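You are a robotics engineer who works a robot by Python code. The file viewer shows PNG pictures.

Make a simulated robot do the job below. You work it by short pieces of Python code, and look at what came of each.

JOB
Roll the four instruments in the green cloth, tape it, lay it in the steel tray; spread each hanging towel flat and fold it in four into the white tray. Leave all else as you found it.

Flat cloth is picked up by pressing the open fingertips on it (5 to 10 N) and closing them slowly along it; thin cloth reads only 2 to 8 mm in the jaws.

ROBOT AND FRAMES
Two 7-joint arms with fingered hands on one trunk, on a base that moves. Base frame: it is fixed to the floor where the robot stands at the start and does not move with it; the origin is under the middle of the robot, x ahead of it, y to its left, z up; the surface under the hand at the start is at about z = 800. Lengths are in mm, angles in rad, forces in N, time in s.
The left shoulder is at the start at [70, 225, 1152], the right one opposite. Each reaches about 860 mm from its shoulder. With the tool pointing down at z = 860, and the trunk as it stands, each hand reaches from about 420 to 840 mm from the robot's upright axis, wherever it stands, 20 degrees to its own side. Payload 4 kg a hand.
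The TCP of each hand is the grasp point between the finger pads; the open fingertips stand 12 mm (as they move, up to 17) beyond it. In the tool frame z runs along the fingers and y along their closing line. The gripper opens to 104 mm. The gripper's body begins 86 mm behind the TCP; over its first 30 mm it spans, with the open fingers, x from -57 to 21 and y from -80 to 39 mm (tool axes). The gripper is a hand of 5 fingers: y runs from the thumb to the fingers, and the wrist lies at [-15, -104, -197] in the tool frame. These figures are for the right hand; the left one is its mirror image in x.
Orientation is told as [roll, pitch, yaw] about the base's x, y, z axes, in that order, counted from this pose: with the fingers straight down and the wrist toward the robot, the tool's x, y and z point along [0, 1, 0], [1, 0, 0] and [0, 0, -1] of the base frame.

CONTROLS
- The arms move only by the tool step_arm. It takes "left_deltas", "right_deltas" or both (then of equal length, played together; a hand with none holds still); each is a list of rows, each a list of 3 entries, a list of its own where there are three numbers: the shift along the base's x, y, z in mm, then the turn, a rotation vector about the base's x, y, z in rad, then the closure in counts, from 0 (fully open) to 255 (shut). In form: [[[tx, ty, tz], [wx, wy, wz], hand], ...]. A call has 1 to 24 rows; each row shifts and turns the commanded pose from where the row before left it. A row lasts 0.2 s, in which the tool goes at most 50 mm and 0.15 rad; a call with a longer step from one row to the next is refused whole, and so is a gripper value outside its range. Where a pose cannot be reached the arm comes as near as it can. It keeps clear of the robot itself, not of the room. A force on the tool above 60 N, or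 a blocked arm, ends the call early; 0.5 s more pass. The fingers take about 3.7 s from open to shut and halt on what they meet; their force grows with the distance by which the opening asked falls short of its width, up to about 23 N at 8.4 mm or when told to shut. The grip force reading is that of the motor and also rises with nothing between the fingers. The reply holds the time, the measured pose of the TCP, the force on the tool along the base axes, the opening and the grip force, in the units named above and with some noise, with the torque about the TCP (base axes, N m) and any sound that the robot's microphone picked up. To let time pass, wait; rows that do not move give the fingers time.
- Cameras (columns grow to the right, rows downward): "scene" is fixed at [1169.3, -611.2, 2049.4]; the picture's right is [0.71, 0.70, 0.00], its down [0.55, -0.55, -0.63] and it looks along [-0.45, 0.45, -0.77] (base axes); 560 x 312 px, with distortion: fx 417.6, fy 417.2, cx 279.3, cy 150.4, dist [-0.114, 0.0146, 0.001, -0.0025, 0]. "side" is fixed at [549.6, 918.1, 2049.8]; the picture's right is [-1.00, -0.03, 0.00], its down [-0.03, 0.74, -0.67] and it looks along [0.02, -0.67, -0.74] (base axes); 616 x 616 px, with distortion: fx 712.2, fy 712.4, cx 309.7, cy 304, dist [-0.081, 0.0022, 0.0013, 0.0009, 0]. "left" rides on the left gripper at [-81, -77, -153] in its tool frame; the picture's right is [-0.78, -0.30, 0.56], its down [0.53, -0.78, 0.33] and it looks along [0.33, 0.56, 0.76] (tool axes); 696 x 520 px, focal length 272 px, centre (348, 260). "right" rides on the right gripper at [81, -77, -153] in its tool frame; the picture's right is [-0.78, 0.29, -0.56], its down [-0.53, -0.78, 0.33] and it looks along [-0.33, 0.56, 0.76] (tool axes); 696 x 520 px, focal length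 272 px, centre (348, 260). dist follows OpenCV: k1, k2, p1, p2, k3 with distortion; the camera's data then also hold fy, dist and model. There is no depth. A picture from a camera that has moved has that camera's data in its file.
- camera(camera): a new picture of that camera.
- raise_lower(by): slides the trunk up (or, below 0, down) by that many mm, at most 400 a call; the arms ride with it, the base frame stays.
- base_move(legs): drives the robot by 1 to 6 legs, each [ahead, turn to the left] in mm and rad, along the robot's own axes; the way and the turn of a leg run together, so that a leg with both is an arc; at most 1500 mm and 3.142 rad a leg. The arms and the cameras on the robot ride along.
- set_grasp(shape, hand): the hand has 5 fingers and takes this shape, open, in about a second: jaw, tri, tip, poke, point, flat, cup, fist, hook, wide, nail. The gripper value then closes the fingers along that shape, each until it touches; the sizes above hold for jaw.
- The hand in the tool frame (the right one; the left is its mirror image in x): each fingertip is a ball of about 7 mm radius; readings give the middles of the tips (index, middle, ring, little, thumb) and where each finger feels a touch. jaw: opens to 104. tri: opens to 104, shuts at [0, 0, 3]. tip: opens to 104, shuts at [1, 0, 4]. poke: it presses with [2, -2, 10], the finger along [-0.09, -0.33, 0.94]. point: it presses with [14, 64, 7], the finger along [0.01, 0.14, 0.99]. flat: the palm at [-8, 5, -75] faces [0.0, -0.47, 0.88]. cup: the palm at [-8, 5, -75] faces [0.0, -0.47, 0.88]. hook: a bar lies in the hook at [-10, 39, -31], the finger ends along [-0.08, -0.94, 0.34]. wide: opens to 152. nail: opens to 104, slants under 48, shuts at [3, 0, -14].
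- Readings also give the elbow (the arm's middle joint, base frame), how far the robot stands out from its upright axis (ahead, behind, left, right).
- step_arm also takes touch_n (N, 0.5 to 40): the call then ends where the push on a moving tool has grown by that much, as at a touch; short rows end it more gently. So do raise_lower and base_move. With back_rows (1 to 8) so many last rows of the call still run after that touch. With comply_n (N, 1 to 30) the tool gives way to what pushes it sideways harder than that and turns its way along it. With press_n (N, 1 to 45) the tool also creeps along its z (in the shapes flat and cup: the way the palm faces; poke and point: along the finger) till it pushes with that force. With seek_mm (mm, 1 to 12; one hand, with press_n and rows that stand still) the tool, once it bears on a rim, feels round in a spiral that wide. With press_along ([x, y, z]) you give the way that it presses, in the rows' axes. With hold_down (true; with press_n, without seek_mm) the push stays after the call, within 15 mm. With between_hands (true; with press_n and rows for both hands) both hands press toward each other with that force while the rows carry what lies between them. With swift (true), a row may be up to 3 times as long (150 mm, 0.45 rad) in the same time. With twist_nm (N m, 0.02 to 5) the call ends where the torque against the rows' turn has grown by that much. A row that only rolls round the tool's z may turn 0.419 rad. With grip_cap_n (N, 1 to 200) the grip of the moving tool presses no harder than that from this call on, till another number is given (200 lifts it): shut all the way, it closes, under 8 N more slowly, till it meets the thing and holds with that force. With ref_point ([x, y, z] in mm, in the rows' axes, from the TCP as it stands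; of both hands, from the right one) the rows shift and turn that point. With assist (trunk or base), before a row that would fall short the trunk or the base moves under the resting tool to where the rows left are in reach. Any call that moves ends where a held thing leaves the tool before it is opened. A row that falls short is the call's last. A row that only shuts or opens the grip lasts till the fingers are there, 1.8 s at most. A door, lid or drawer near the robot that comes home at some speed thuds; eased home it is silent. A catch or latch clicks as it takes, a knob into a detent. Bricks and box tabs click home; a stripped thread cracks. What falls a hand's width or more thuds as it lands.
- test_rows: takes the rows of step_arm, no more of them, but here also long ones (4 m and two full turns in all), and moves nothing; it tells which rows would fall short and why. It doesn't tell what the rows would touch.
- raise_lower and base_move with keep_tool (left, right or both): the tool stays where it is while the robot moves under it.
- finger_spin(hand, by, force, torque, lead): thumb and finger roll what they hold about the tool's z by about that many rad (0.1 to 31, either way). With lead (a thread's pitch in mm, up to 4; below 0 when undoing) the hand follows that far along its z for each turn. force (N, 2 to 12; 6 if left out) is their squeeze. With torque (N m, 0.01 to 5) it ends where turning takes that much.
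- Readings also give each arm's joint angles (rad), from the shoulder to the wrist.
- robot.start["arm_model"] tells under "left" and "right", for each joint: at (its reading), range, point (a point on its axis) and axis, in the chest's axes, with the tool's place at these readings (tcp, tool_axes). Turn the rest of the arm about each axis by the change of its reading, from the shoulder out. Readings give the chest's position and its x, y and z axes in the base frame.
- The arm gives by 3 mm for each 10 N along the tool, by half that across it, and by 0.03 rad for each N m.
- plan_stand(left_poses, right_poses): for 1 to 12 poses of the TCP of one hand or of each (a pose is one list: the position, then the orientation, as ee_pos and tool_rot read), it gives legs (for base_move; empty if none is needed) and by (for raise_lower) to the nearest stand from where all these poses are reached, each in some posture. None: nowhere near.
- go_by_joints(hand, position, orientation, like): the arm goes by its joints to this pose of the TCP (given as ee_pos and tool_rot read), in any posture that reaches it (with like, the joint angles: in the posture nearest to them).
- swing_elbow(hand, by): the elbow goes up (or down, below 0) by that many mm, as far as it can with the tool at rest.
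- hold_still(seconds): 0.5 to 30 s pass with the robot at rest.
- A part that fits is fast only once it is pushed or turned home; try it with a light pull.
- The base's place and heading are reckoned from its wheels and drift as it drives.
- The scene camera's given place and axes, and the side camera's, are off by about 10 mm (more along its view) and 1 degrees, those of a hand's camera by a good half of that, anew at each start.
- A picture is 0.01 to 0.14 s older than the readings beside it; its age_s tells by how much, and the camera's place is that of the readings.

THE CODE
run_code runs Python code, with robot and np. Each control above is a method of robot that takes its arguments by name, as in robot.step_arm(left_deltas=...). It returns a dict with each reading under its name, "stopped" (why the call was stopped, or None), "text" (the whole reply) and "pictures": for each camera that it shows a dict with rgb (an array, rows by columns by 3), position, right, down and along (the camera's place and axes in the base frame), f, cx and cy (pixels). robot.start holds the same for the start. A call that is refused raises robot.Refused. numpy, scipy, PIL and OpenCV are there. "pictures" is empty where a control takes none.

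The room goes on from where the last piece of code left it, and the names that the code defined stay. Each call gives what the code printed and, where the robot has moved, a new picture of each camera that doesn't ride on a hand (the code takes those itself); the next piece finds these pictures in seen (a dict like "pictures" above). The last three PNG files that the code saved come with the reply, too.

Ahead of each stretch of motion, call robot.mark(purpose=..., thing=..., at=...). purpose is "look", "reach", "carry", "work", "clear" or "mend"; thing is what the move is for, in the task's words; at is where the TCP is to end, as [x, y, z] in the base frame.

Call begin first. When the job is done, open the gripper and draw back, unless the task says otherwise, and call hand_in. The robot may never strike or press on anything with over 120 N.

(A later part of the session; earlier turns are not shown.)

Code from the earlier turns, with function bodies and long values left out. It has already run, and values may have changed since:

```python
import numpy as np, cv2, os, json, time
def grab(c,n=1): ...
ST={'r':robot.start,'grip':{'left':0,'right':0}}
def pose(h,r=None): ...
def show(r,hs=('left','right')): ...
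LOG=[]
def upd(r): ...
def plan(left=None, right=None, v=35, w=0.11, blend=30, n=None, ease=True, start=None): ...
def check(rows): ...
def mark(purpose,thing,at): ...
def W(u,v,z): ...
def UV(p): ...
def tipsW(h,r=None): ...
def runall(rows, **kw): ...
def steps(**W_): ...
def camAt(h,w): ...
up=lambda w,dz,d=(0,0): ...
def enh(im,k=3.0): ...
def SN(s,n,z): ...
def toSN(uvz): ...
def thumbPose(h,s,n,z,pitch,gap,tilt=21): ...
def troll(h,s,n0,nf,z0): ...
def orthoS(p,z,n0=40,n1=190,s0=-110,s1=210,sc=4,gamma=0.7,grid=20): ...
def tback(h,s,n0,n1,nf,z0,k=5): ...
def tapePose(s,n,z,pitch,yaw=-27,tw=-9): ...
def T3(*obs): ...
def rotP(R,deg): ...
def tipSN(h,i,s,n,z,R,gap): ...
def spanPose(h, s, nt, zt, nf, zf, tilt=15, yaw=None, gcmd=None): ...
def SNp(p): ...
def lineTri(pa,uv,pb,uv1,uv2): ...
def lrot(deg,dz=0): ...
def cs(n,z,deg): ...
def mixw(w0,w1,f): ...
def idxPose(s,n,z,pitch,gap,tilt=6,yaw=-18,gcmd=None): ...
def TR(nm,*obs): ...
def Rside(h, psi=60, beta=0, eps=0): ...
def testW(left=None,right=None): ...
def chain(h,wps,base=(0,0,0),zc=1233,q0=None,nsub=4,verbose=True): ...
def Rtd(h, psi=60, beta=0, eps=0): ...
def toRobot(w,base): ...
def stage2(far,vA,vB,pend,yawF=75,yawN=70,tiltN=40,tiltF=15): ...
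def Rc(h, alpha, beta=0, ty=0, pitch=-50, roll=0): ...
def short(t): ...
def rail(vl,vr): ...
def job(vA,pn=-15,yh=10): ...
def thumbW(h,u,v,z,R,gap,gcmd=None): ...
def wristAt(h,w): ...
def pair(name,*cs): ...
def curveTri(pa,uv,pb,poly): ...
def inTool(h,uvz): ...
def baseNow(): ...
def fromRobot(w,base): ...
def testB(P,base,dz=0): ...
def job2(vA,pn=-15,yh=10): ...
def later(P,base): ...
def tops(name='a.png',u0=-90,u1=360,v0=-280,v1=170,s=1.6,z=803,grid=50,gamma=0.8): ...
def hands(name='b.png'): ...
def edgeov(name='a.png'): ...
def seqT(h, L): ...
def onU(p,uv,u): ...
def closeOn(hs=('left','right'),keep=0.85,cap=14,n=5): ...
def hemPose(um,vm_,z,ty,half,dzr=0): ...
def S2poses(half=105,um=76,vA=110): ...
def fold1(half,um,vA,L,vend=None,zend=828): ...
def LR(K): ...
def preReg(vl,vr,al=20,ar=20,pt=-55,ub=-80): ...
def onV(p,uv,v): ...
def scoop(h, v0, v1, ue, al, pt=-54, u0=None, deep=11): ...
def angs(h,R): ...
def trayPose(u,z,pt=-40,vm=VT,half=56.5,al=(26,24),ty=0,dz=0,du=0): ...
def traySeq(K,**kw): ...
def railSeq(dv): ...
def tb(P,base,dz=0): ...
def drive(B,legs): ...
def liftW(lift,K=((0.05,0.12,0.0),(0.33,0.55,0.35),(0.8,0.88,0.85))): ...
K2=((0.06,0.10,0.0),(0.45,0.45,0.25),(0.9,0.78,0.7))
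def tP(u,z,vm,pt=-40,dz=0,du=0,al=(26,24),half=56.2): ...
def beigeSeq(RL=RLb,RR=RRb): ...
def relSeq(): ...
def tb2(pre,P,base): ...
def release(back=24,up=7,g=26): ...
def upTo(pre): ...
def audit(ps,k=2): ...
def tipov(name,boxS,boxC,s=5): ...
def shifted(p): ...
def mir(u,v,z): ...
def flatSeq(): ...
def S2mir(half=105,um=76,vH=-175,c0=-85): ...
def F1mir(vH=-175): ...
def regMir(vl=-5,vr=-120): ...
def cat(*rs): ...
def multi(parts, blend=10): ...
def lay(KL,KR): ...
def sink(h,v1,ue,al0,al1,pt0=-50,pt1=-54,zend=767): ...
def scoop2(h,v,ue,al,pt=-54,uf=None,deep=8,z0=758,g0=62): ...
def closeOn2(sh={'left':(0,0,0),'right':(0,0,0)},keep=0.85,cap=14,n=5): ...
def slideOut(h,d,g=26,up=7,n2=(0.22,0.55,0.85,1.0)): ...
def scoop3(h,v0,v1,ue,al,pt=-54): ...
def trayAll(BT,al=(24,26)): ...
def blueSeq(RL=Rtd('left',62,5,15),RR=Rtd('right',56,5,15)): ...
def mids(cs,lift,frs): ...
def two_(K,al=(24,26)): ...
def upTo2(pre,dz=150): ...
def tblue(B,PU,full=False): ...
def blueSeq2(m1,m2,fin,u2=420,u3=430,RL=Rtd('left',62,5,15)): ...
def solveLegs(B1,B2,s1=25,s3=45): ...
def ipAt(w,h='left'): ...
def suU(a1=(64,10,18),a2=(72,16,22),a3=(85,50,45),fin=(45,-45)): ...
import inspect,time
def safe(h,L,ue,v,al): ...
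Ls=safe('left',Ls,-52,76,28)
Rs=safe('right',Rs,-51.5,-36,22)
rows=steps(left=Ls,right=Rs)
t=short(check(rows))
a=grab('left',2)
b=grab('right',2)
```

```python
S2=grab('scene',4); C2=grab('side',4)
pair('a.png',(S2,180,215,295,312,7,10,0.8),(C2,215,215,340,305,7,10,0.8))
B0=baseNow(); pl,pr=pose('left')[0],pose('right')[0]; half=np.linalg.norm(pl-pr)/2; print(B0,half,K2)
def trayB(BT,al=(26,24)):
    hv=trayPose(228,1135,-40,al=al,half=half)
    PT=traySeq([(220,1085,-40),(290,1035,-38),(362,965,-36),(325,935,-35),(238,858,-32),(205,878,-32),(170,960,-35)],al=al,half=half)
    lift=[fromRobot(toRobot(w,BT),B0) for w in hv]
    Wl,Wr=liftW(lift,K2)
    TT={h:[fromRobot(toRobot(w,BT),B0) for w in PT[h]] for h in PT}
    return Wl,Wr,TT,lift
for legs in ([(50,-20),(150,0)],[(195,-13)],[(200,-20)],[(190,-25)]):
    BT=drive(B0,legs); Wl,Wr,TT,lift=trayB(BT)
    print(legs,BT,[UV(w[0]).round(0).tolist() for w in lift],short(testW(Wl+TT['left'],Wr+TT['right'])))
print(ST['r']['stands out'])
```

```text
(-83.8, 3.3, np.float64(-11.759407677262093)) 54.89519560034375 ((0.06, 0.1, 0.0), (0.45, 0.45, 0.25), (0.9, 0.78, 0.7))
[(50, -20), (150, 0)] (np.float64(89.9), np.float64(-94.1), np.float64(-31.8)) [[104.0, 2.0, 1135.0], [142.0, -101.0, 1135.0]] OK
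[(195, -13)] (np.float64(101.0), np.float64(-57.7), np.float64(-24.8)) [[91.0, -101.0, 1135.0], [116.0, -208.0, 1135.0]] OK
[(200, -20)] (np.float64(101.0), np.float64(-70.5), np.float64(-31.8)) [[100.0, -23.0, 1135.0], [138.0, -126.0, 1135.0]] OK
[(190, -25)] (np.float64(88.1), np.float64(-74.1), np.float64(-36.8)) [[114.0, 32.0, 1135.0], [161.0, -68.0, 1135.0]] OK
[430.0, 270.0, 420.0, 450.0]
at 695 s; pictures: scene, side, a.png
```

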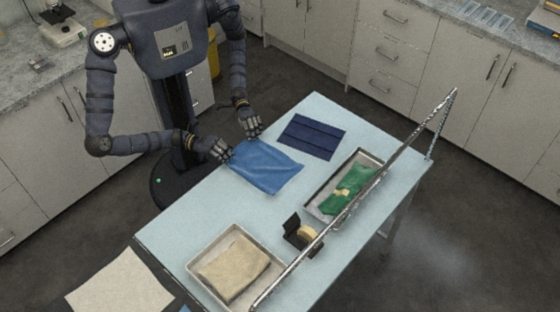

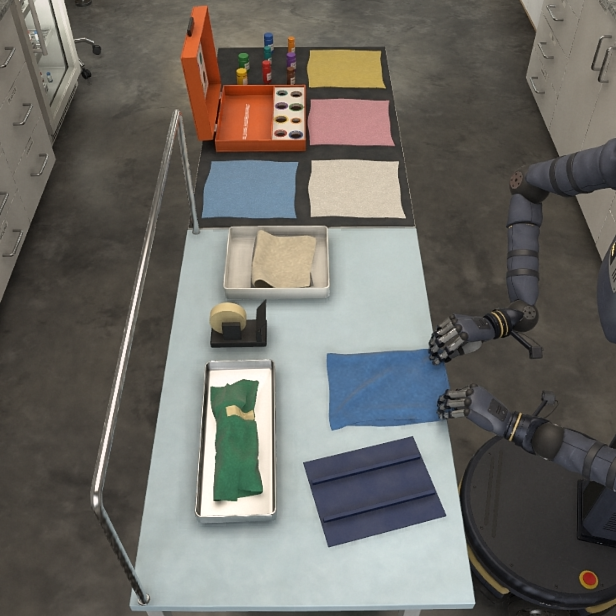

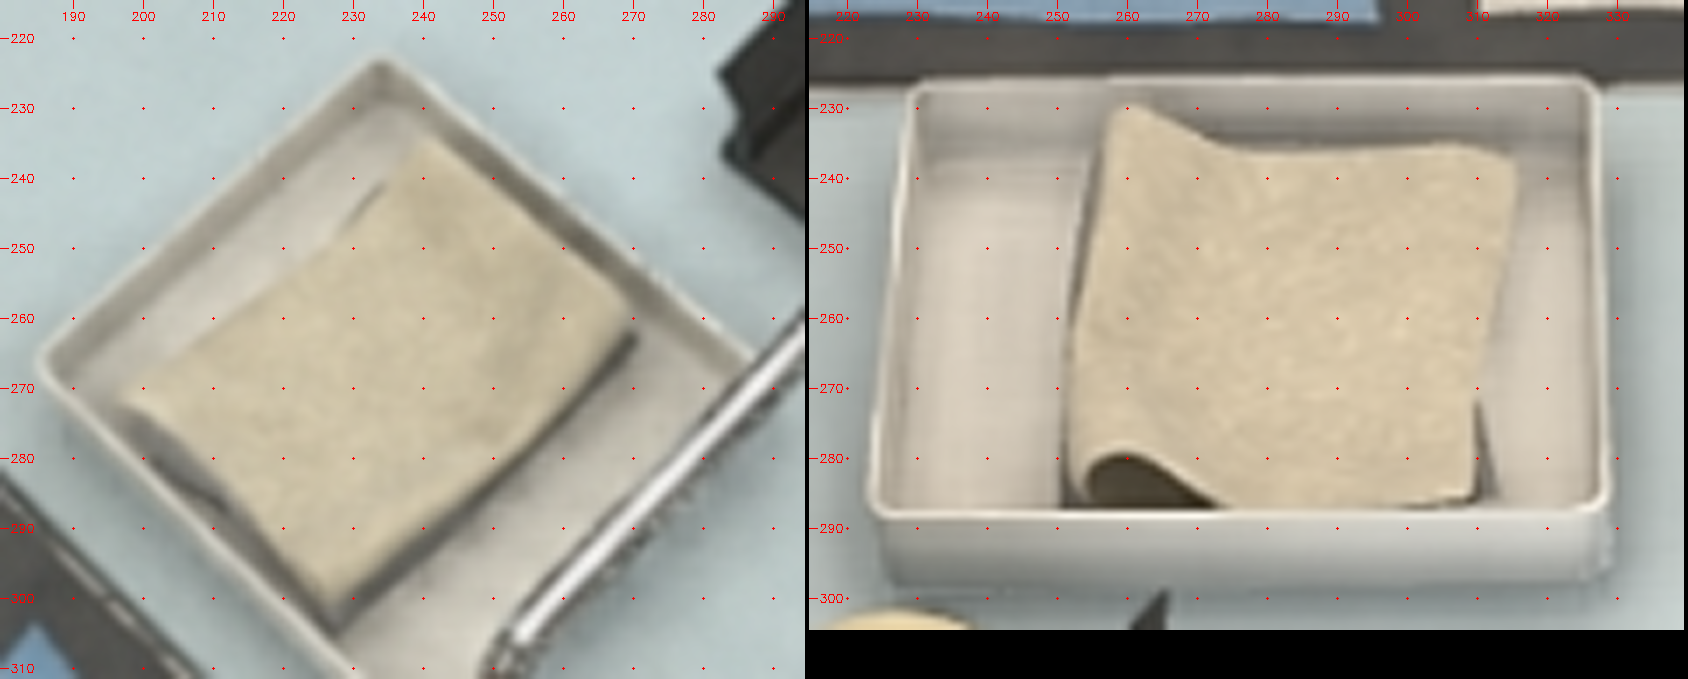

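```python
legsT=[(200,-20)]; BT=drive(B0,legsT)
hv=trayPose(226,1122,-40,al=(26,24),half=half)
lift=[fromRobot(toRobot(w,BT),B0) for w in hv]
Wl,Wr=liftW(lift,K2)
rows,ps=plan(Wl,Wr,v=20,w=0.08,blend=30)
t=short(check(rows)); print(t,len(rows['left']),[round(np.linalg.norm(l[0]-q[0])) for l,q in zip(ps['left'],ps['right'])]); audit(ps,3)
if t=='OK':
    mark('carry','blue towel',(Wl[-1][0]+Wr[-1][0])/2)
    r=runall(rows); show(r)
    S2=grab('scene',3); C2=grab('side',3); a=grab('left',2); b=grab('right',2)
    hands('b.png')
```

```text
OK 20 [110, 110, 110, 110, 110, 110, 110, 110, 110, 110, 110, 109, 109, 109, 110, 110, 110, 110, 110, 110, 110]
0 L [-37.  75. 820.] cam [-224.   83.  848.] R [-36. -35. 820.] cam [-223.  -24.  847.] camsep 107
3 L [-20.  64. 865.] cam [-207.   70.  894.] R [-18. -46. 864.] cam [-205.  -37.  893.] camsep 107
6 L [  5.  47. 912.] cam [-181.   45.  947.] R [ 11. -62. 912.] cam [-176.  -61.  945.] camsep 106
9 L [ 30.  30. 959.] cam [-155.   18.  999.] R [ 41. -79. 959.] cam [-145.  -86.  997.] camsep 105
12 L [  57.   11. 1003.] cam [-125.  -15. 1051.] R [  74.  -97. 1003.] cam [-109. -116. 1048.] camsep 103
15 L [  82.   -8. 1047.] cam [ -95.  -48. 1103.] R [ 108. -115. 1047.] cam [ -71. -146. 1101.] camsep 101
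18 L [  95.  -20. 1100.] cam [ -74.  -78. 1164.] R [ 129. -125. 1100.] cam [ -43. -170. 1164.] camsep 97
t 699.9 stopped: None
  left [ 452.9  -28.6 1121.7] rpy [ -0.1 -39.9  -2.8] F [-1.8  0.2  0. ] gap 0.0 gf 14.3
  right [ 495.5 -128.7 1122.7] rpy [  0.4 -40.2  46.7] F [ 1.3 -0.1  2.2] gap 0.0 gf 14.4
   left joints allow a turn about the tool's z of [0.349, -0.698]
   right joints allow a turn about the tool's z of [3.491, -6.283]
at 702 s; pictures: scene, side, b.png
```

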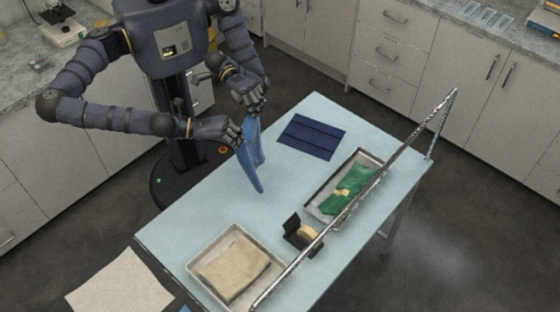

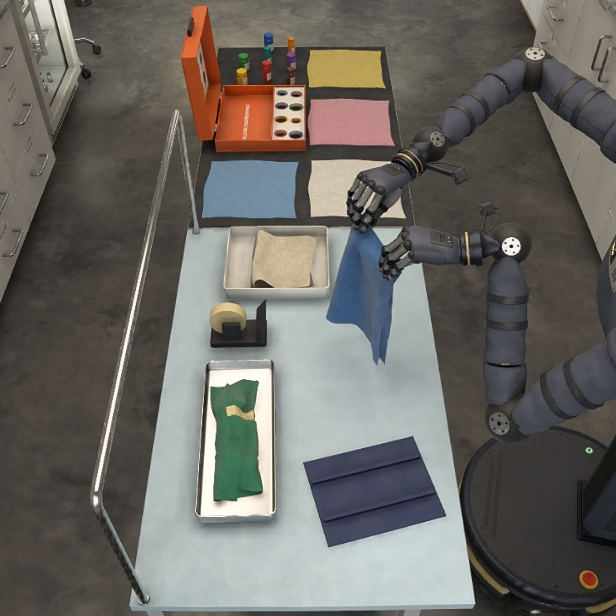

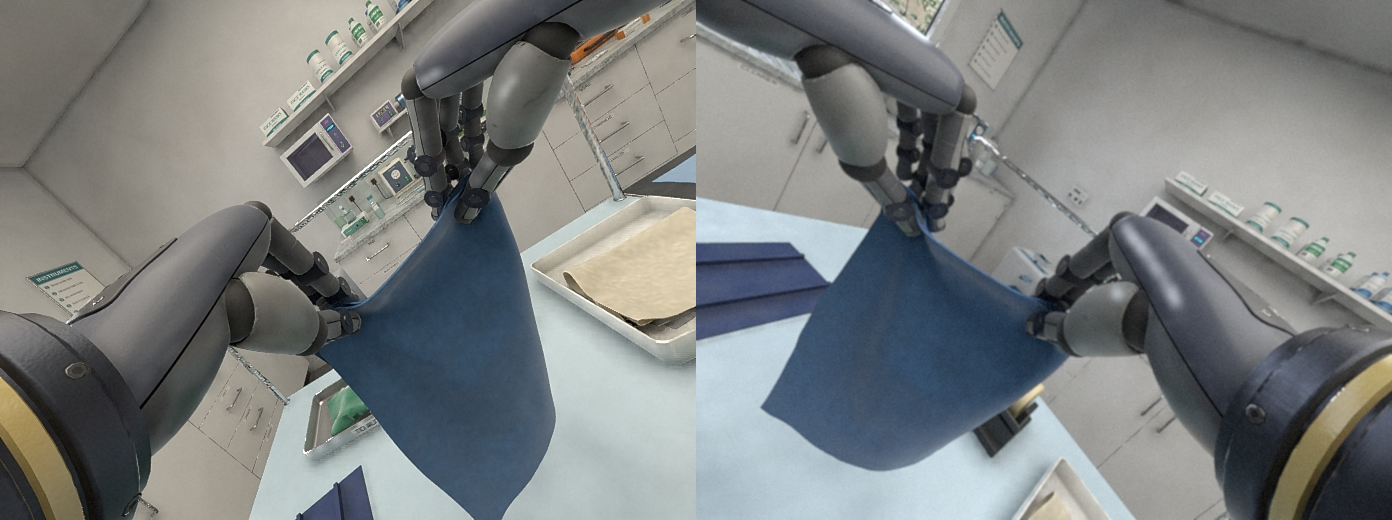

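```python
print(UV(np.array(r['left_elbow'])),UV(np.array(r['right_elbow'])))
mark('carry','blue towel',W(226,-342,1122))
r=upd(robot.base_move(legs=[[200,float(np.radians(-20))]])); show(r)
print(baseNow(),UV(pose('left')[0]),UV(pose('right')[0]))
S2=grab('scene',3); C2=grab('side',3); a=grab('left',2); b=grab('right',2)
hands('b.png'); pair('a.png',(S2,160,170,295,312,6,10,0.8),(C2,215,130,350,305,5,10,0.8))
```

```text
[-118.2  208.1  966. ] [-241.1 -471.2 1268. ]
t 703.9 stopped: None
  left [ 596.4 -282.6 1122.6] rpy [ -0.1 -40.  -22.6] F [-2.   1.1  0.7] gap 0.0 gf 14.3
  right [ 602.3 -391.3 1123.2] rpy [  0.3 -40.2  26.8] F [ 2.5 -0.7  0.1] gap 0.0 gf 14.2
(101.9, -70.1, np.float64(-31.64766502527066)) [ 228.  -285.9 1122.6] [ 228.  -394.8 1123.2]
at 709 s; pictures: scene, side, b.png, a.png
```

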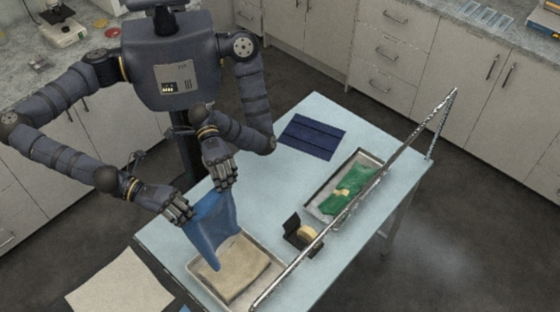

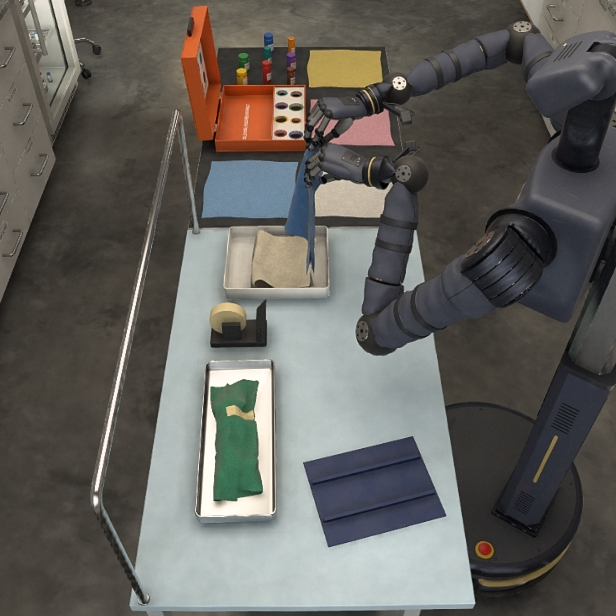

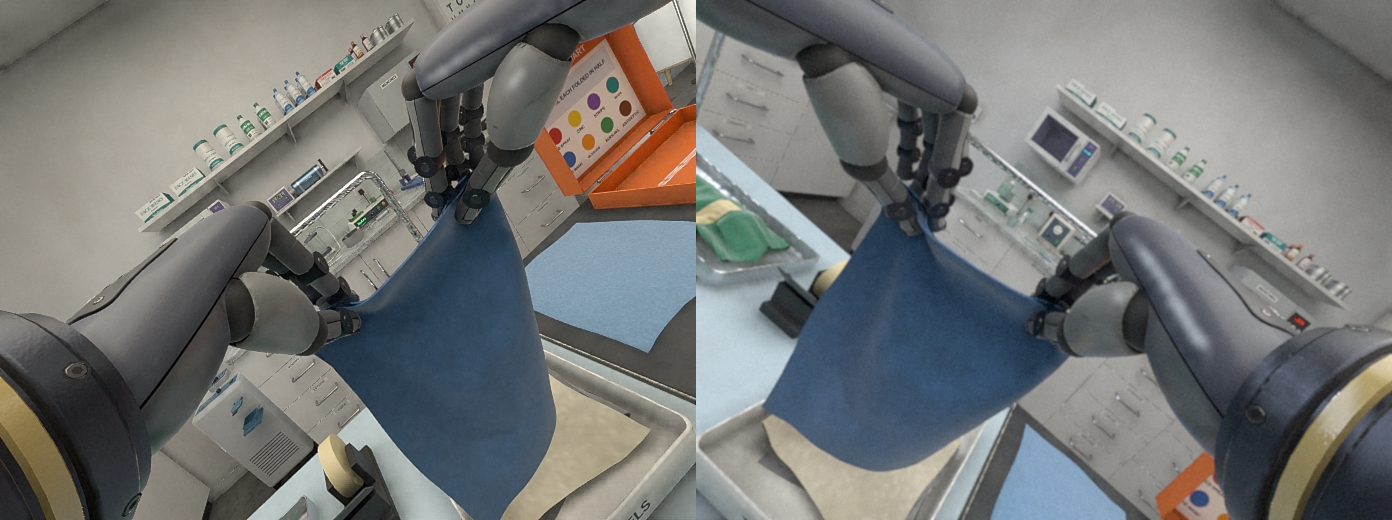

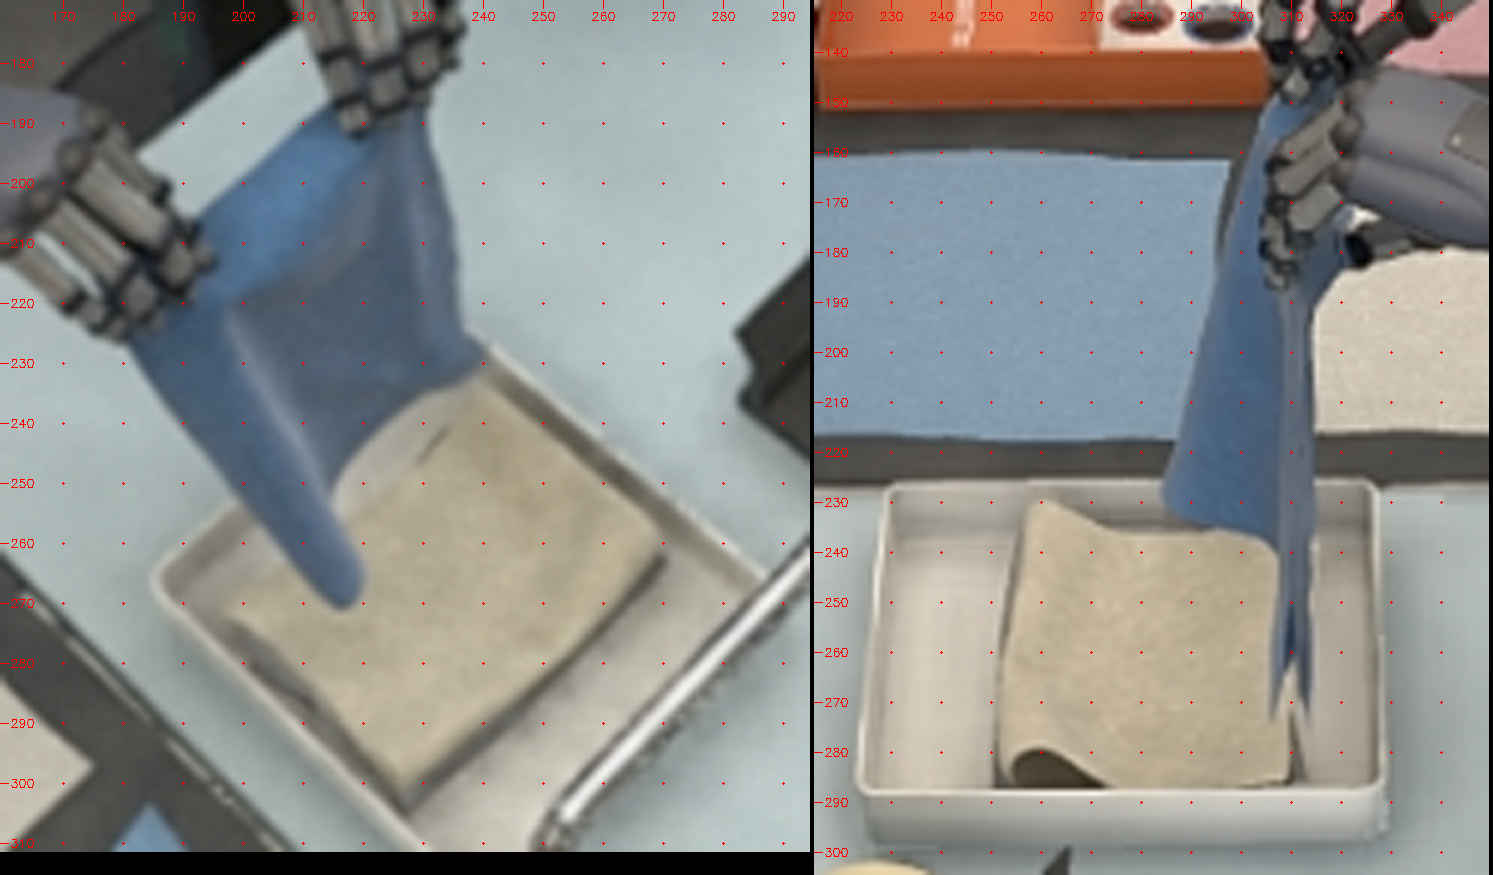

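```python
TR('L robot-side layer',(C2,(313.5,274.5)),(b,(65,407)))
TR('L far layer',(C2,(306,274.5)),(S2,(240.5,227)))
TR('R tube tip',(C2,(284.5,228.5)),(S2,(218,269.5)))
footB=[(65,407),(90,424),(110,442),(135,458),(165,468),(195,471),(225,463),(250,446),(270,432),(285,424)]
footA=[(505,514),(515,496),(530,481),(545,455),(554,428),(556,415)]
for uv in footA: print(uv,curveTri(a,uv,b,footB))
for uv in [(236,233),(228,236),(221,241),(216,248),(214.5,254)]: print('S',uv,curveTri(S2,uv,b,footB))
print('beige corners'); TR('nl',(S2,(240.5,234.5)),(C2,(309.5,285))); TR('nr',(S2,(196.5,271)),(C2,(315.5,238)))
TR('nl',(S2,(240.5,234.5)),(b,(67,420))); TR('nr',(S2,(196.5,271)),(a,(650,430)))
print(UV(np.array(r['left_elbow'])),UV(np.array(r['right_elbow'])),np.round(r['left_joint angles'],2),np.round(r['right_joint angles'],2))
pair('a.png',(a,440,330,696,520,3,20,0.8),(b,0,330,330,520,3,20,0.8))
```

```text
L robot-side layer [ 230.7 -249.6  864.8] [ 0.6  0.3  0.2 -0. ]
L far layer [ 247.5 -244.2  872.9] [ 0.9 -0.4  1.2  0.6]
R tube tip [ 300.5 -394.1  879.8] [ 0.3 -0.1  0.4  0.2]
(505, 514) (array([ 190.4, -278.9,  934.6]), 3.1)
(515, 496) (array([ 178.3, -292.7,  960.7]), 0.0)
(530, 481) (array([ 156.3, -304.3,  998.6]), 1.5)
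(545, 455) (array([ 198.9, -330.5,  931.8]), 0.0)
(554, 428) (array([ 221.3, -357.3,  908.4]), 0.1)
(556, 415) (array([ 228. , -368.4,  906.9]), 0.0)
S (236, 233) (array([ 426.7, -397.5, 1269. ]), 287.5)
S (228, 236) (array([ 418.7, -413.4, 1267.6]), 287.0)
S (221, 241) (array([ 414.9, -430.5, 1264.4]), 284.8)
S (216, 248) (array([ 416.6, -447.2, 1259.2]), 280.6)
S (214.5, 254) (array([ 422.1, -457.4, 1254.1]), 276.2)
beige corners
nl [ 242.  -250.2  829.5] [-0.3 -0.2 -0.2  0.1]
nr [ 225.2 -429.7  813.9] [-0.2 -0.1 -0.2  0.1]
nl [ 243.4 -249.4  830.1] [ 0.1 -0.2  0.   0.1]
nr [ 221.6 -435.2  813.5] [-2.2  0.4 -0.5  0.4]
[103.2   5.9 966. ] [-243.6 -591.3 1267. ] [ 0.6  0.1 -0.7  2.3  2.6  1.7 -2.5] [ 1.7  0.8 -1.9  1.8 -0.6  0.   2.2]
at 709 s; pictures: a.png
```

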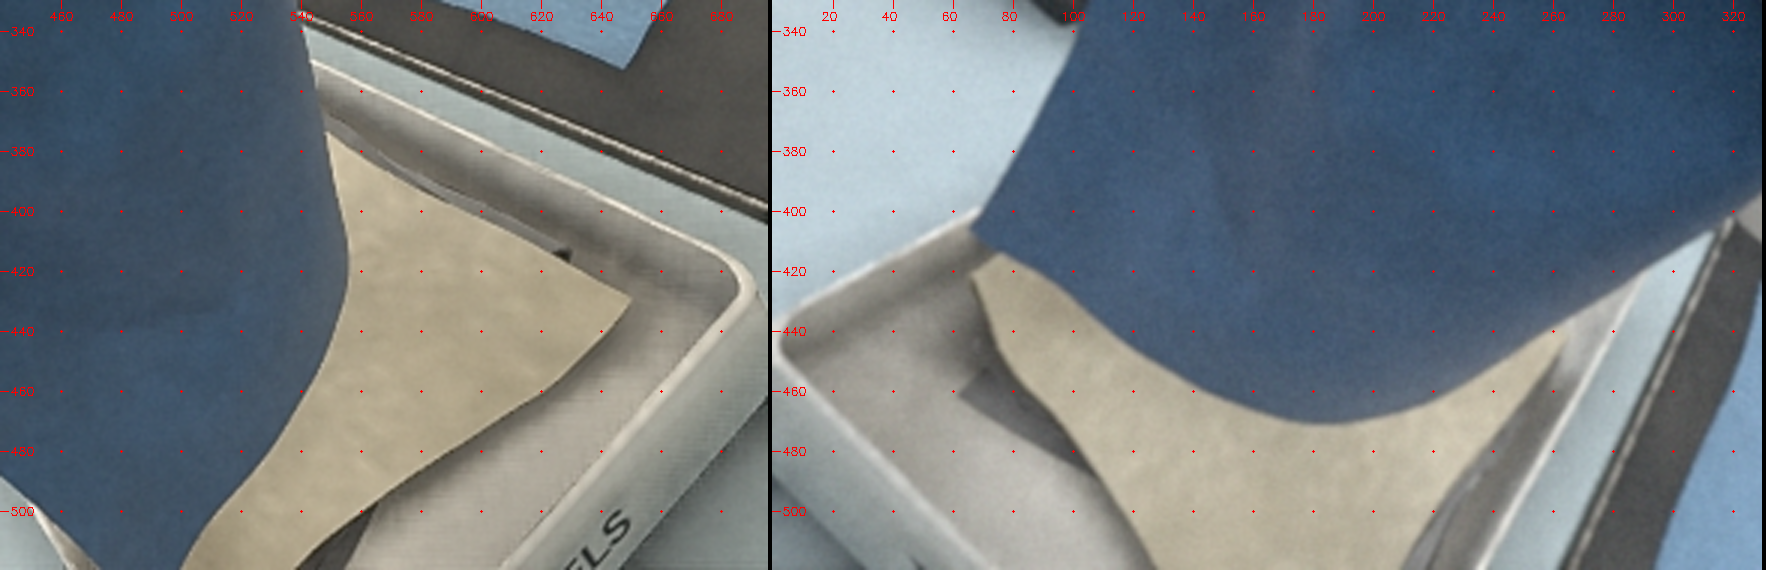

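```python
for i in (159,160,161,162,163,191,192,193,194,195): print(i,UV(np.array(LOG[i]['left_ee_pos'])).round(0),np.round(LOG[i]['left_joint angles'],2),UV(np.array(LOG[i]['left_elbow'])).round(0),np.round(LOG[i]['right_joint angles'],2),UV(np.array(LOG[i]['right_elbow'])).round(0))
am=robot.start['arm_model']['left']
print(am)
print(r['left_joint angles'],r['chest position'],r['chest axes'])
```

```text
159 [ 135.   16. 1108.] [ 0.5  0.2 -0.6  2.3  2.7  1.5 -2.5] [-132.  244.  957.] [ 1.7  0.6 -1.9  1.6 -0.6  0.   2.3] [-198. -439. 1258.]
160 [ 262. -284. 1107.] [ 0.5  0.2 -0.6  2.3  2.7  1.5 -2.5] [ 87.  23. 957.] [ 1.7  0.6 -1.9  1.6 -0.6 -0.   2.3] [-208. -598. 1261.]
161 [ 383. -289.  930.] [ 0.4  0.4 -0.5  1.7  2.8  0.9 -2.2] [ 85.  86. 951.] [ 1.1  0.1 -1.3  0.7 -0.7  0.4  1.7] [ -98. -473. 1099.]
162 [ 270. -290.  827.] [ 0.1  0.3 -0.6  1.8  2.4  0.9 -2.1] [ -1. 101. 915.] [ 0.9  0.3 -1.4  1.1 -0.8  0.3  1.7] [-187. -519. 1044.]
163 [ 244. -289.  841.] [ 0.1  0.2 -0.6  1.9  2.4  1.  -2.1] [-13. 104. 913.] [ 0.9  0.5 -1.4  1.2 -0.8  0.2  1.8] [-210. -544. 1058.]
191 [  91. -226. 1126.] [ 1.4 -0.1 -1.5  1.8  0.1 -1.5  1.5] [ -75.  154. 1185.] [ 0.1  0.7  0.5  2.2  1.3 -1.1 -0.2] [-276. -517.  998.]
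192 [ 235. -287. 1126.] [ 1.4 -0.1 -1.5  1.8  0.1 -1.5  1.5] [ 126.  112. 1185.] [ 0.1  0.7  0.5  2.2  1.3 -1.1 -0.2] [-169. -524.  998.]
193 [ 372. -290.  950.] [ 1.2 -0.1 -1.6  1.2 -0.1 -0.9  1.5] [ 101.   95. 1107.] [ 0.3  0.6  0.1  1.6  1.3 -0.8 -0.7] [-100. -468.  971.]
194 [ 270. -284.  842.] [ 0.9 -0.1 -1.6  1.3 -0.4 -1.   1.6] [  50.  108. 1020.] [-0.1  0.5  0.2  1.7  1.4 -0.7 -0.9] [-216. -454.  944.]
195 [ 243. -284.  856.] [ 0.8 -0.1 -1.6  1.4 -0.4 -1.1  1.5] [  40.  114. 1008.] [-0.2  0.5  0.2  1.8  1.4 -0.7 -0.9] [-251. -459.  952.]
{'at': [2.2424, 0.75922, -1.44705, 1.45456, 1.57272, -1.71269, 0.69691], 'range': [[-1.15192, 2.96706], [-0.40143, 2.56563], [-2.56563, 2.56563], [0.03491, 2.51327], [-2.86234, 2.86234], [-2.00713, 2.00713], [-3.00197, 3.00197]], 'point': [[69.8, 155.0, 0.1], [69.8, 225.0, 0.1], [126.0, 293.1, 44.8], [266.3, 437.7, 159.5], [328.2, 390.0, 223.9], [437.9, 256.1, 344.1], [471.0, 256.1, 300.2]], 'axis': [[0.0, -1.0, 0.0], [-0.6223, 0.0, 0.7827], [-0.5678, -0.6883, -0.4515], [0.6841, -0.0895, -0.7239], [-0.5206, 0.6352, -0.5705], [-0.5122, -0.767, -0.3866], [-0.6026, 0.0002, 0.798]], 'slides': [False, False, False, False, False, False, False], 'tcp': [542.5, 241.1, 147.0], 'tool_axes': [[-0.0001, 1.0, -0.0003], [1.0, 0.0001, 0.001], [0.001, -0.0003, -1.0]]}
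[0.581, 0.11, -0.737, 2.278, 2.601, 1.696, -2.496] [101.9, -70.1, 1233.5] [[0.8513, -0.5247, 0.0007], [0.5247, 0.8513, -0.0003], [-0.0004, 0.0006, 1.0]]
at 709 s; pictures: none, as the robot has not moved
```

```python
def tB(u,z,vm,bl,br,dz=0,du=0,al=(26,24),pt=-40):
    return (W(u,vm+half,z),Rc('left',al[0],bl,0,pt)),(W(u+du,vm-half,z+dz),Rc('right',al[1],br,0,pt))
def twoB(K):
    P=[tB(*k) for k in K]; return [p[0] for p in P],[p[1] for p in P]
K0=[(229,1114,-343,10,24)]
Kl=[(232,1085,-343,10,24),(246,1077,-343,10,24),(285,1047,-343,10,20),(368,965,-343,6,8),(334,935,-343,5,5),(296,890,-343,6,6),(250,852,-343,8,8)]
print(short(testW(*twoB(K0+Kl))))
rows,ps=plan(*twoB(K0),v=10,w=0.07)
t=short(check(rows)); print(t,len(rows['left'])); audit(ps,2)
if t=='OK':
    mark('carry','blue towel',W(229,-343,1114))
    r=runall(rows); show(r)
    print(UV(np.array(r['left_elbow'])),UV(np.array(r['right_elbow'])))
    time.sleep(1.0)
    S2=grab('scene',3); C2=grab('side',3); a=grab('left',2); b=grab('right',2)
    hands('b.png'); pair('a.png',(S2,160,170,295,312,6,10,0.8),(C2,215,130,350,305,5,10,0.8))
```

```text
OK
OK 8
0 L [ 228. -286. 1123.] cam [  51. -290. 1190.] R [ 228. -395. 1123.] cam [  51. -385. 1191.] camsep 94
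2 L [ 228. -286. 1121.] cam [  54. -291. 1195.] R [ 228. -395. 1121.] cam [  59. -386. 1205.] camsep 95
4 L [ 229. -287. 1118.] cam [  59. -291. 1202.] R [ 229. -396. 1118.] cam [  71. -386. 1223.] camsep 98
6 L [ 229. -288. 1116.] cam [  63. -292. 1208.] R [ 229. -397. 1116.] cam [  85. -387. 1239.] camsep 103
8 L [ 229. -288. 1114.] cam [  67. -292. 1211.] R [ 229. -398. 1114.] cam [  95. -388. 1248.] camsep 107
t 714.2 stopped: None
  left [ 598.8 -285.2 1113.6] rpy [ -4.9 -31.  -20. ] F [-2.6  0.2 -0.1] gap 0.0 gf 14.2
  right [ 603.7 -394.5 1113.6] rpy [  9.8 -17.6  22.3] F [1.3 0.1 4.2] gap 0.0 gf 13.5
   left joints allow a turn about the tool's z of [0.175, -0.698]
   right joints allow a turn about the tool's z of [0.349, -1.745]
[ 98.2 -12.9 970. ] [-193.  -544.9 1367. ]
at 716 s; pictures: scene, side, b.png, a.png
```

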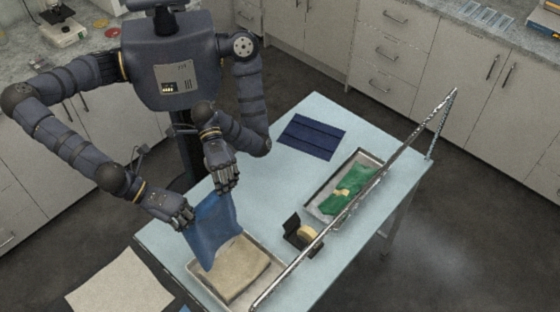

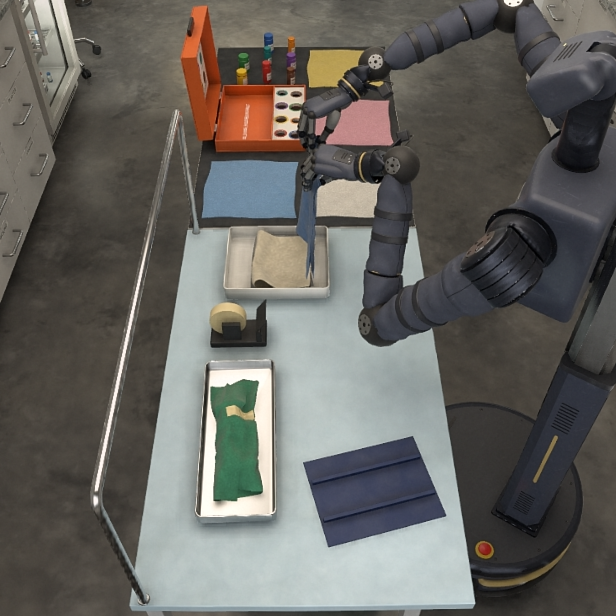

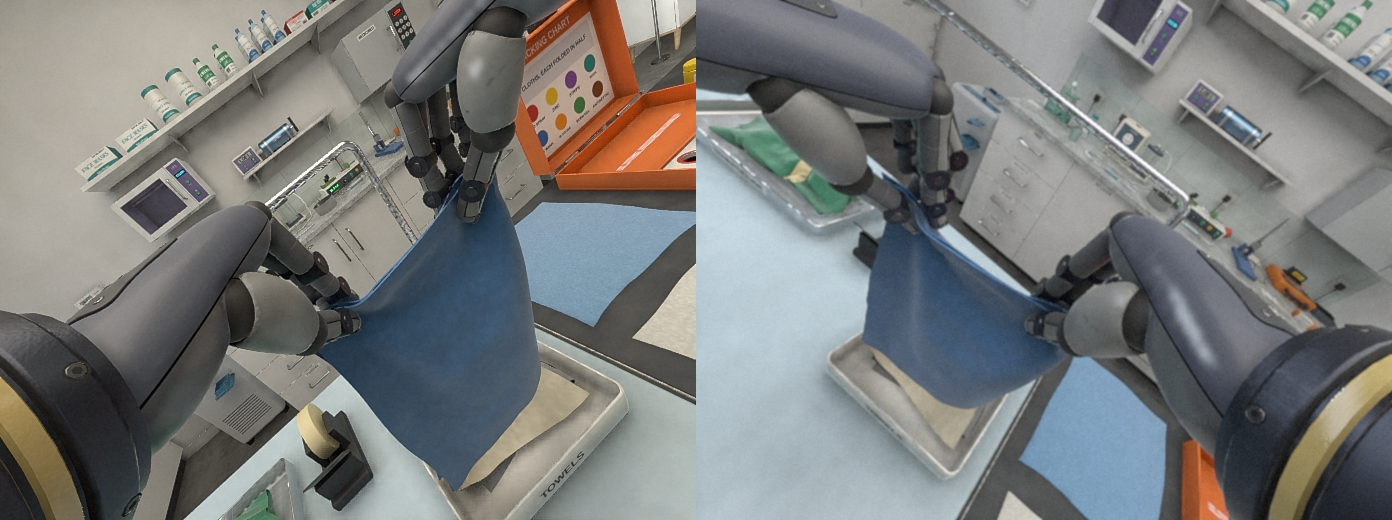

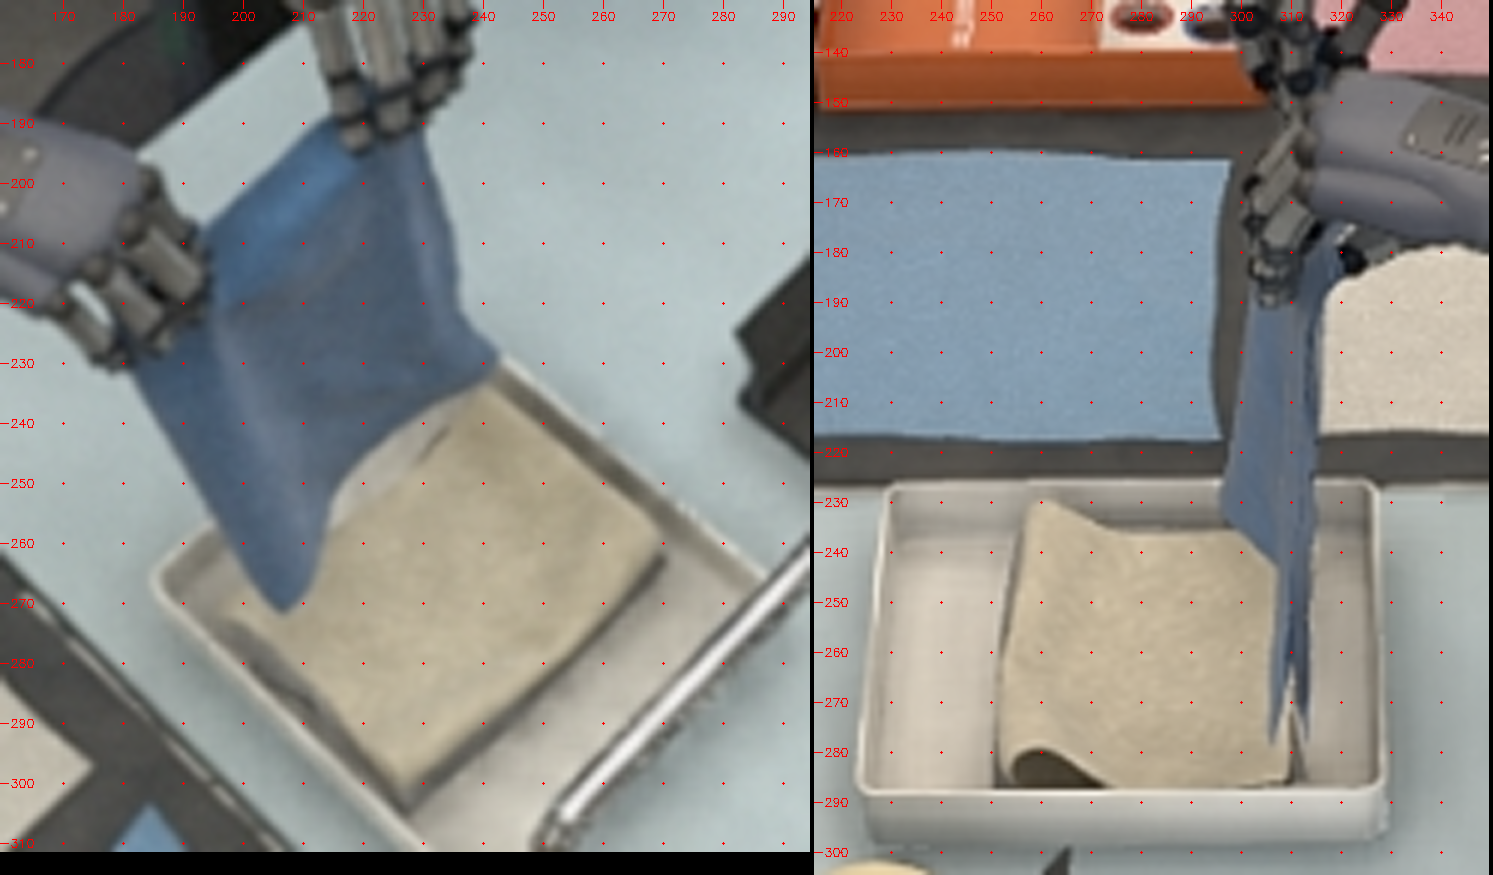

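```python
TR('L robot-side layer',(C2,(313,278.5)),(a,(457,490)))
TR('L far layer',(C2,(306,278.5)),(S2,(243,229.5)))
TR('R tube tip',(C2,(296,231)),(S2,(207.5,271)))
footA=[(457,490),(470,470),(490,449),(510,427),(528,403),(538,382),(540,365)]
for uv in [(236,235),(228,238.5),(221,244),(216,250),(214,257)]: print('S',uv,curveTri(S2,uv,a,footA) if False else onU(S2,uv,238))
footB=[(167,341),(185,352),(205,370),(225,392),(250,404),(275,409),(300,400),(330,383)]
for uv in footA[1:]: print(uv,curveTri(a,uv,b,footB))
pair('a.png',(a,400,330,640,520,3,20,0.8),(b,120,310,380,490,3,20,0.8))
# beige surface by dense matching is weak; use its outline
TR('loopL top',(C2,(260,279)),(S2,(268,257)))
TR('loopR top',(C2,(260,229.5)),(S2,(223,296)))
```

```text
L robot-side layer [ 231.9 -251.7  849.2] [ 0.5  0.3 -0.1 -0.2]
L far layer [ 249.7 -241.9  860.5] [-0.1  0.  -0.1 -0. ]
R tube tip [ 271.9 -413.2  854.7] [ 0.7 -0.3  0.8  0.5]
S (236, 235) [ 238.  -264.2  839.3]
S (228, 238.5) [ 238.  -297.1  861.4]
S (221, 244) [ 238.  -326.8  866.5]
S (216, 250) [ 238.  -349.5  858.5]
S (214, 257) [ 238.  -363.   829.2]
(470, 470) (array([ 250.7, -274. ,  818.4]), 0.1)
(490, 449) (array([ 251.8, -308.3,  816.7]), 0.0)
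(510, 427) (array([ 240.5, -341.2,  842. ]), 0.1)
(528, 403) (array([ 408.1, -450.3,  510.4]), 0.0)
(538, 382) (array([ 229.6, -391.4,  885.5]), 3.5)
(540, 365) (array([ 211.2, -390.4,  937.8]), 2.6)
loopL top [ 361.8 -254.8  844.2] [-1.8  0.8 -2.4 -1.2]
loopR top [ 361.6 -432.7  843.7] [ 1.2 -0.5  1.4  0.7]
at 716 s; pictures: a.png
```

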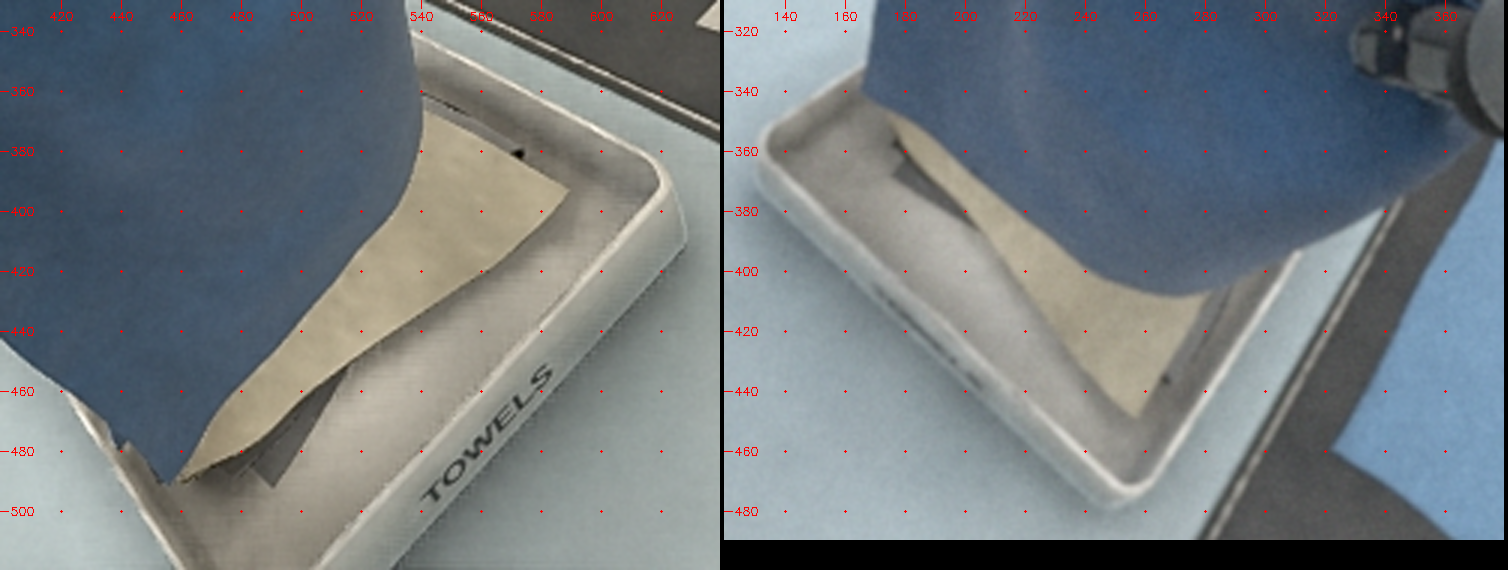

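```python
edgeS=[(240,234.5),(234,241.5),(226,250),(215,257),(205,265),(196.5,271)]
edgeC=[(309.5,285),(309.5,275),(310.5,266),(312,257),(314,248),(315.5,238)]
for uv in [(484,470),(515,447),(545,428),(565,416),(589,393)]: print(uv,curveTri(a,uv,S2,edgeS),curveTri(a,uv,C2,edgeC))
for uv in [(180,357),(195,376),(215,398),(235,425),(257,448)]: print(uv,curveTri(b,uv,S2,edgeS),curveTri(b,uv,C2,edgeC))
for br in (30,36,42):
    K0=[(226,1100,-346,12,br,-3,-8)]
    Kl=[(226,1085,-346,12,br,-3,-8),(246,1077,-346,12,br,-3,-6),(285,1047,-345,12,br-6,-2,-3),(368,965,-343,8,12),(334,935,-343,5,5),(296,890,-343,6,6),(250,852,-343,8,8)]
    print(br,short(testW(*twoB(K0+Kl))))
```

```text
(484, 470) (array([ 241.2, -286.7,  817.7]), 0.1) (array([ 241.1, -286.7,  817.9]), 0.0)
(515, 447) (array([ 237.8, -331.6,  811.8]), 0.1) (array([ 238.4, -331.7,  810.4]), 0.0)
(545, 428) (array([ 230.7, -372.2,  809.9]), 0.0) (array([ 234.1, -373.8,  801.7]), 0.0)
(565, 416) (array([ 226.6, -399.1,  806. ]), 0.1) (array([ 230.3, -401.4,  797. ]), 0.0)
(589, 393) (array([ 221.7, -435.8,  814.8]), 2.5) (array([ 225.1, -438.9,  806.2]), 0.3)
(180, 357) (array([ 240.9, -271.3,  820.8]), 0.1) (array([ 241.2, -271.1,  820.1]), 0.0)
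(195, 376) (array([ 239.7, -304.2,  810.7]), 0.0) (array([ 241. , -303.4,  806.8]), 0.0)
(215, 398) (array([ 235.6, -347. ,  813.8]), 0.0) (array([ 236.5, -346.7,  810.9]), 0.0)
(235, 425) (array([ 229.3, -392.5,  810.5]), 0.1) (array([ 230.1, -392.5,  808.1]), 0.0)
(257, 448) (array([ 225.3, -434.7,  816.8]), 1.7) (array([ 227.2, -435.4,  810.6]), 1.1)
30 OK
36 OK
42 OK
at 716 s; pictures: scene, side
```

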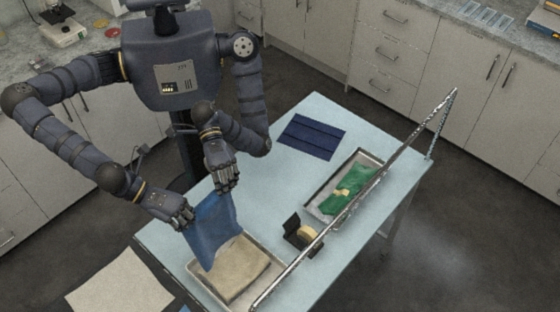

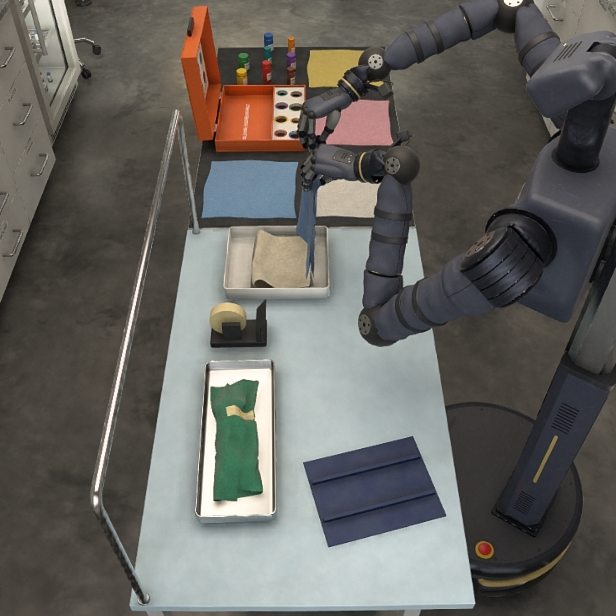

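```python
K0=[(217,1106,-345,12,33,-1,-5),(214,1092,-345,13,38,-1,-7)]
Kl=[(215,1068,-345,13,38,-1,-7),(236,1060,-345,13,38,-1,-6),(275,1033,-344,12,32,-1,-3),(356,962,-343,8,12),(322,932,-343,5,5),(284,886,-343,6,6),(242,846,-343,8,8)]
print(short(testW(*twoB(K0+Kl))))
rows,ps=plan(*twoB(K0),v=8,w=0.06,blend=10)
t=short(check(rows)); print(t,len(rows['left']))
if t=='OK':
    mark('carry','blue towel',W(210,-345,1092))
    r=runall(rows); show(r)
    print(UV(np.array(r['left_elbow'])),UV(np.array(r['right_elbow'])))
    time.sleep(0.8)
    S2=grab('scene',3); C2=grab('side',3); a=grab('left',2); b=grab('right',2)
    hands('b.png'); pair('a.png',(S2,160,170,295,312,6,10,0.8),(C2,215,130,350,305,5,10,0.8))
```

```text
OK
OK 6
t 717.3 stopped: None
  left [ 582.1 -288.1 1091.6] rpy [ -6.6 -28.3 -19.2] F [-2.6  0.9  0.2] gap 0.0 gf 14.0
  right [ 582.2 -397.9 1090.1] rpy [14.9 -4.3 21.1] F [1.  2.7 2.5] gap 0.0 gf 14.3
   left joints allow a turn about the tool's z of [0.175, -0.524]
   right joints allow a turn about the tool's z of [0.349, -1.396]
[ 83.4  -9.1 959. ] [-172.9 -525.  1383. ]
at 720 s; pictures: scene, side, b.png, a.png
```

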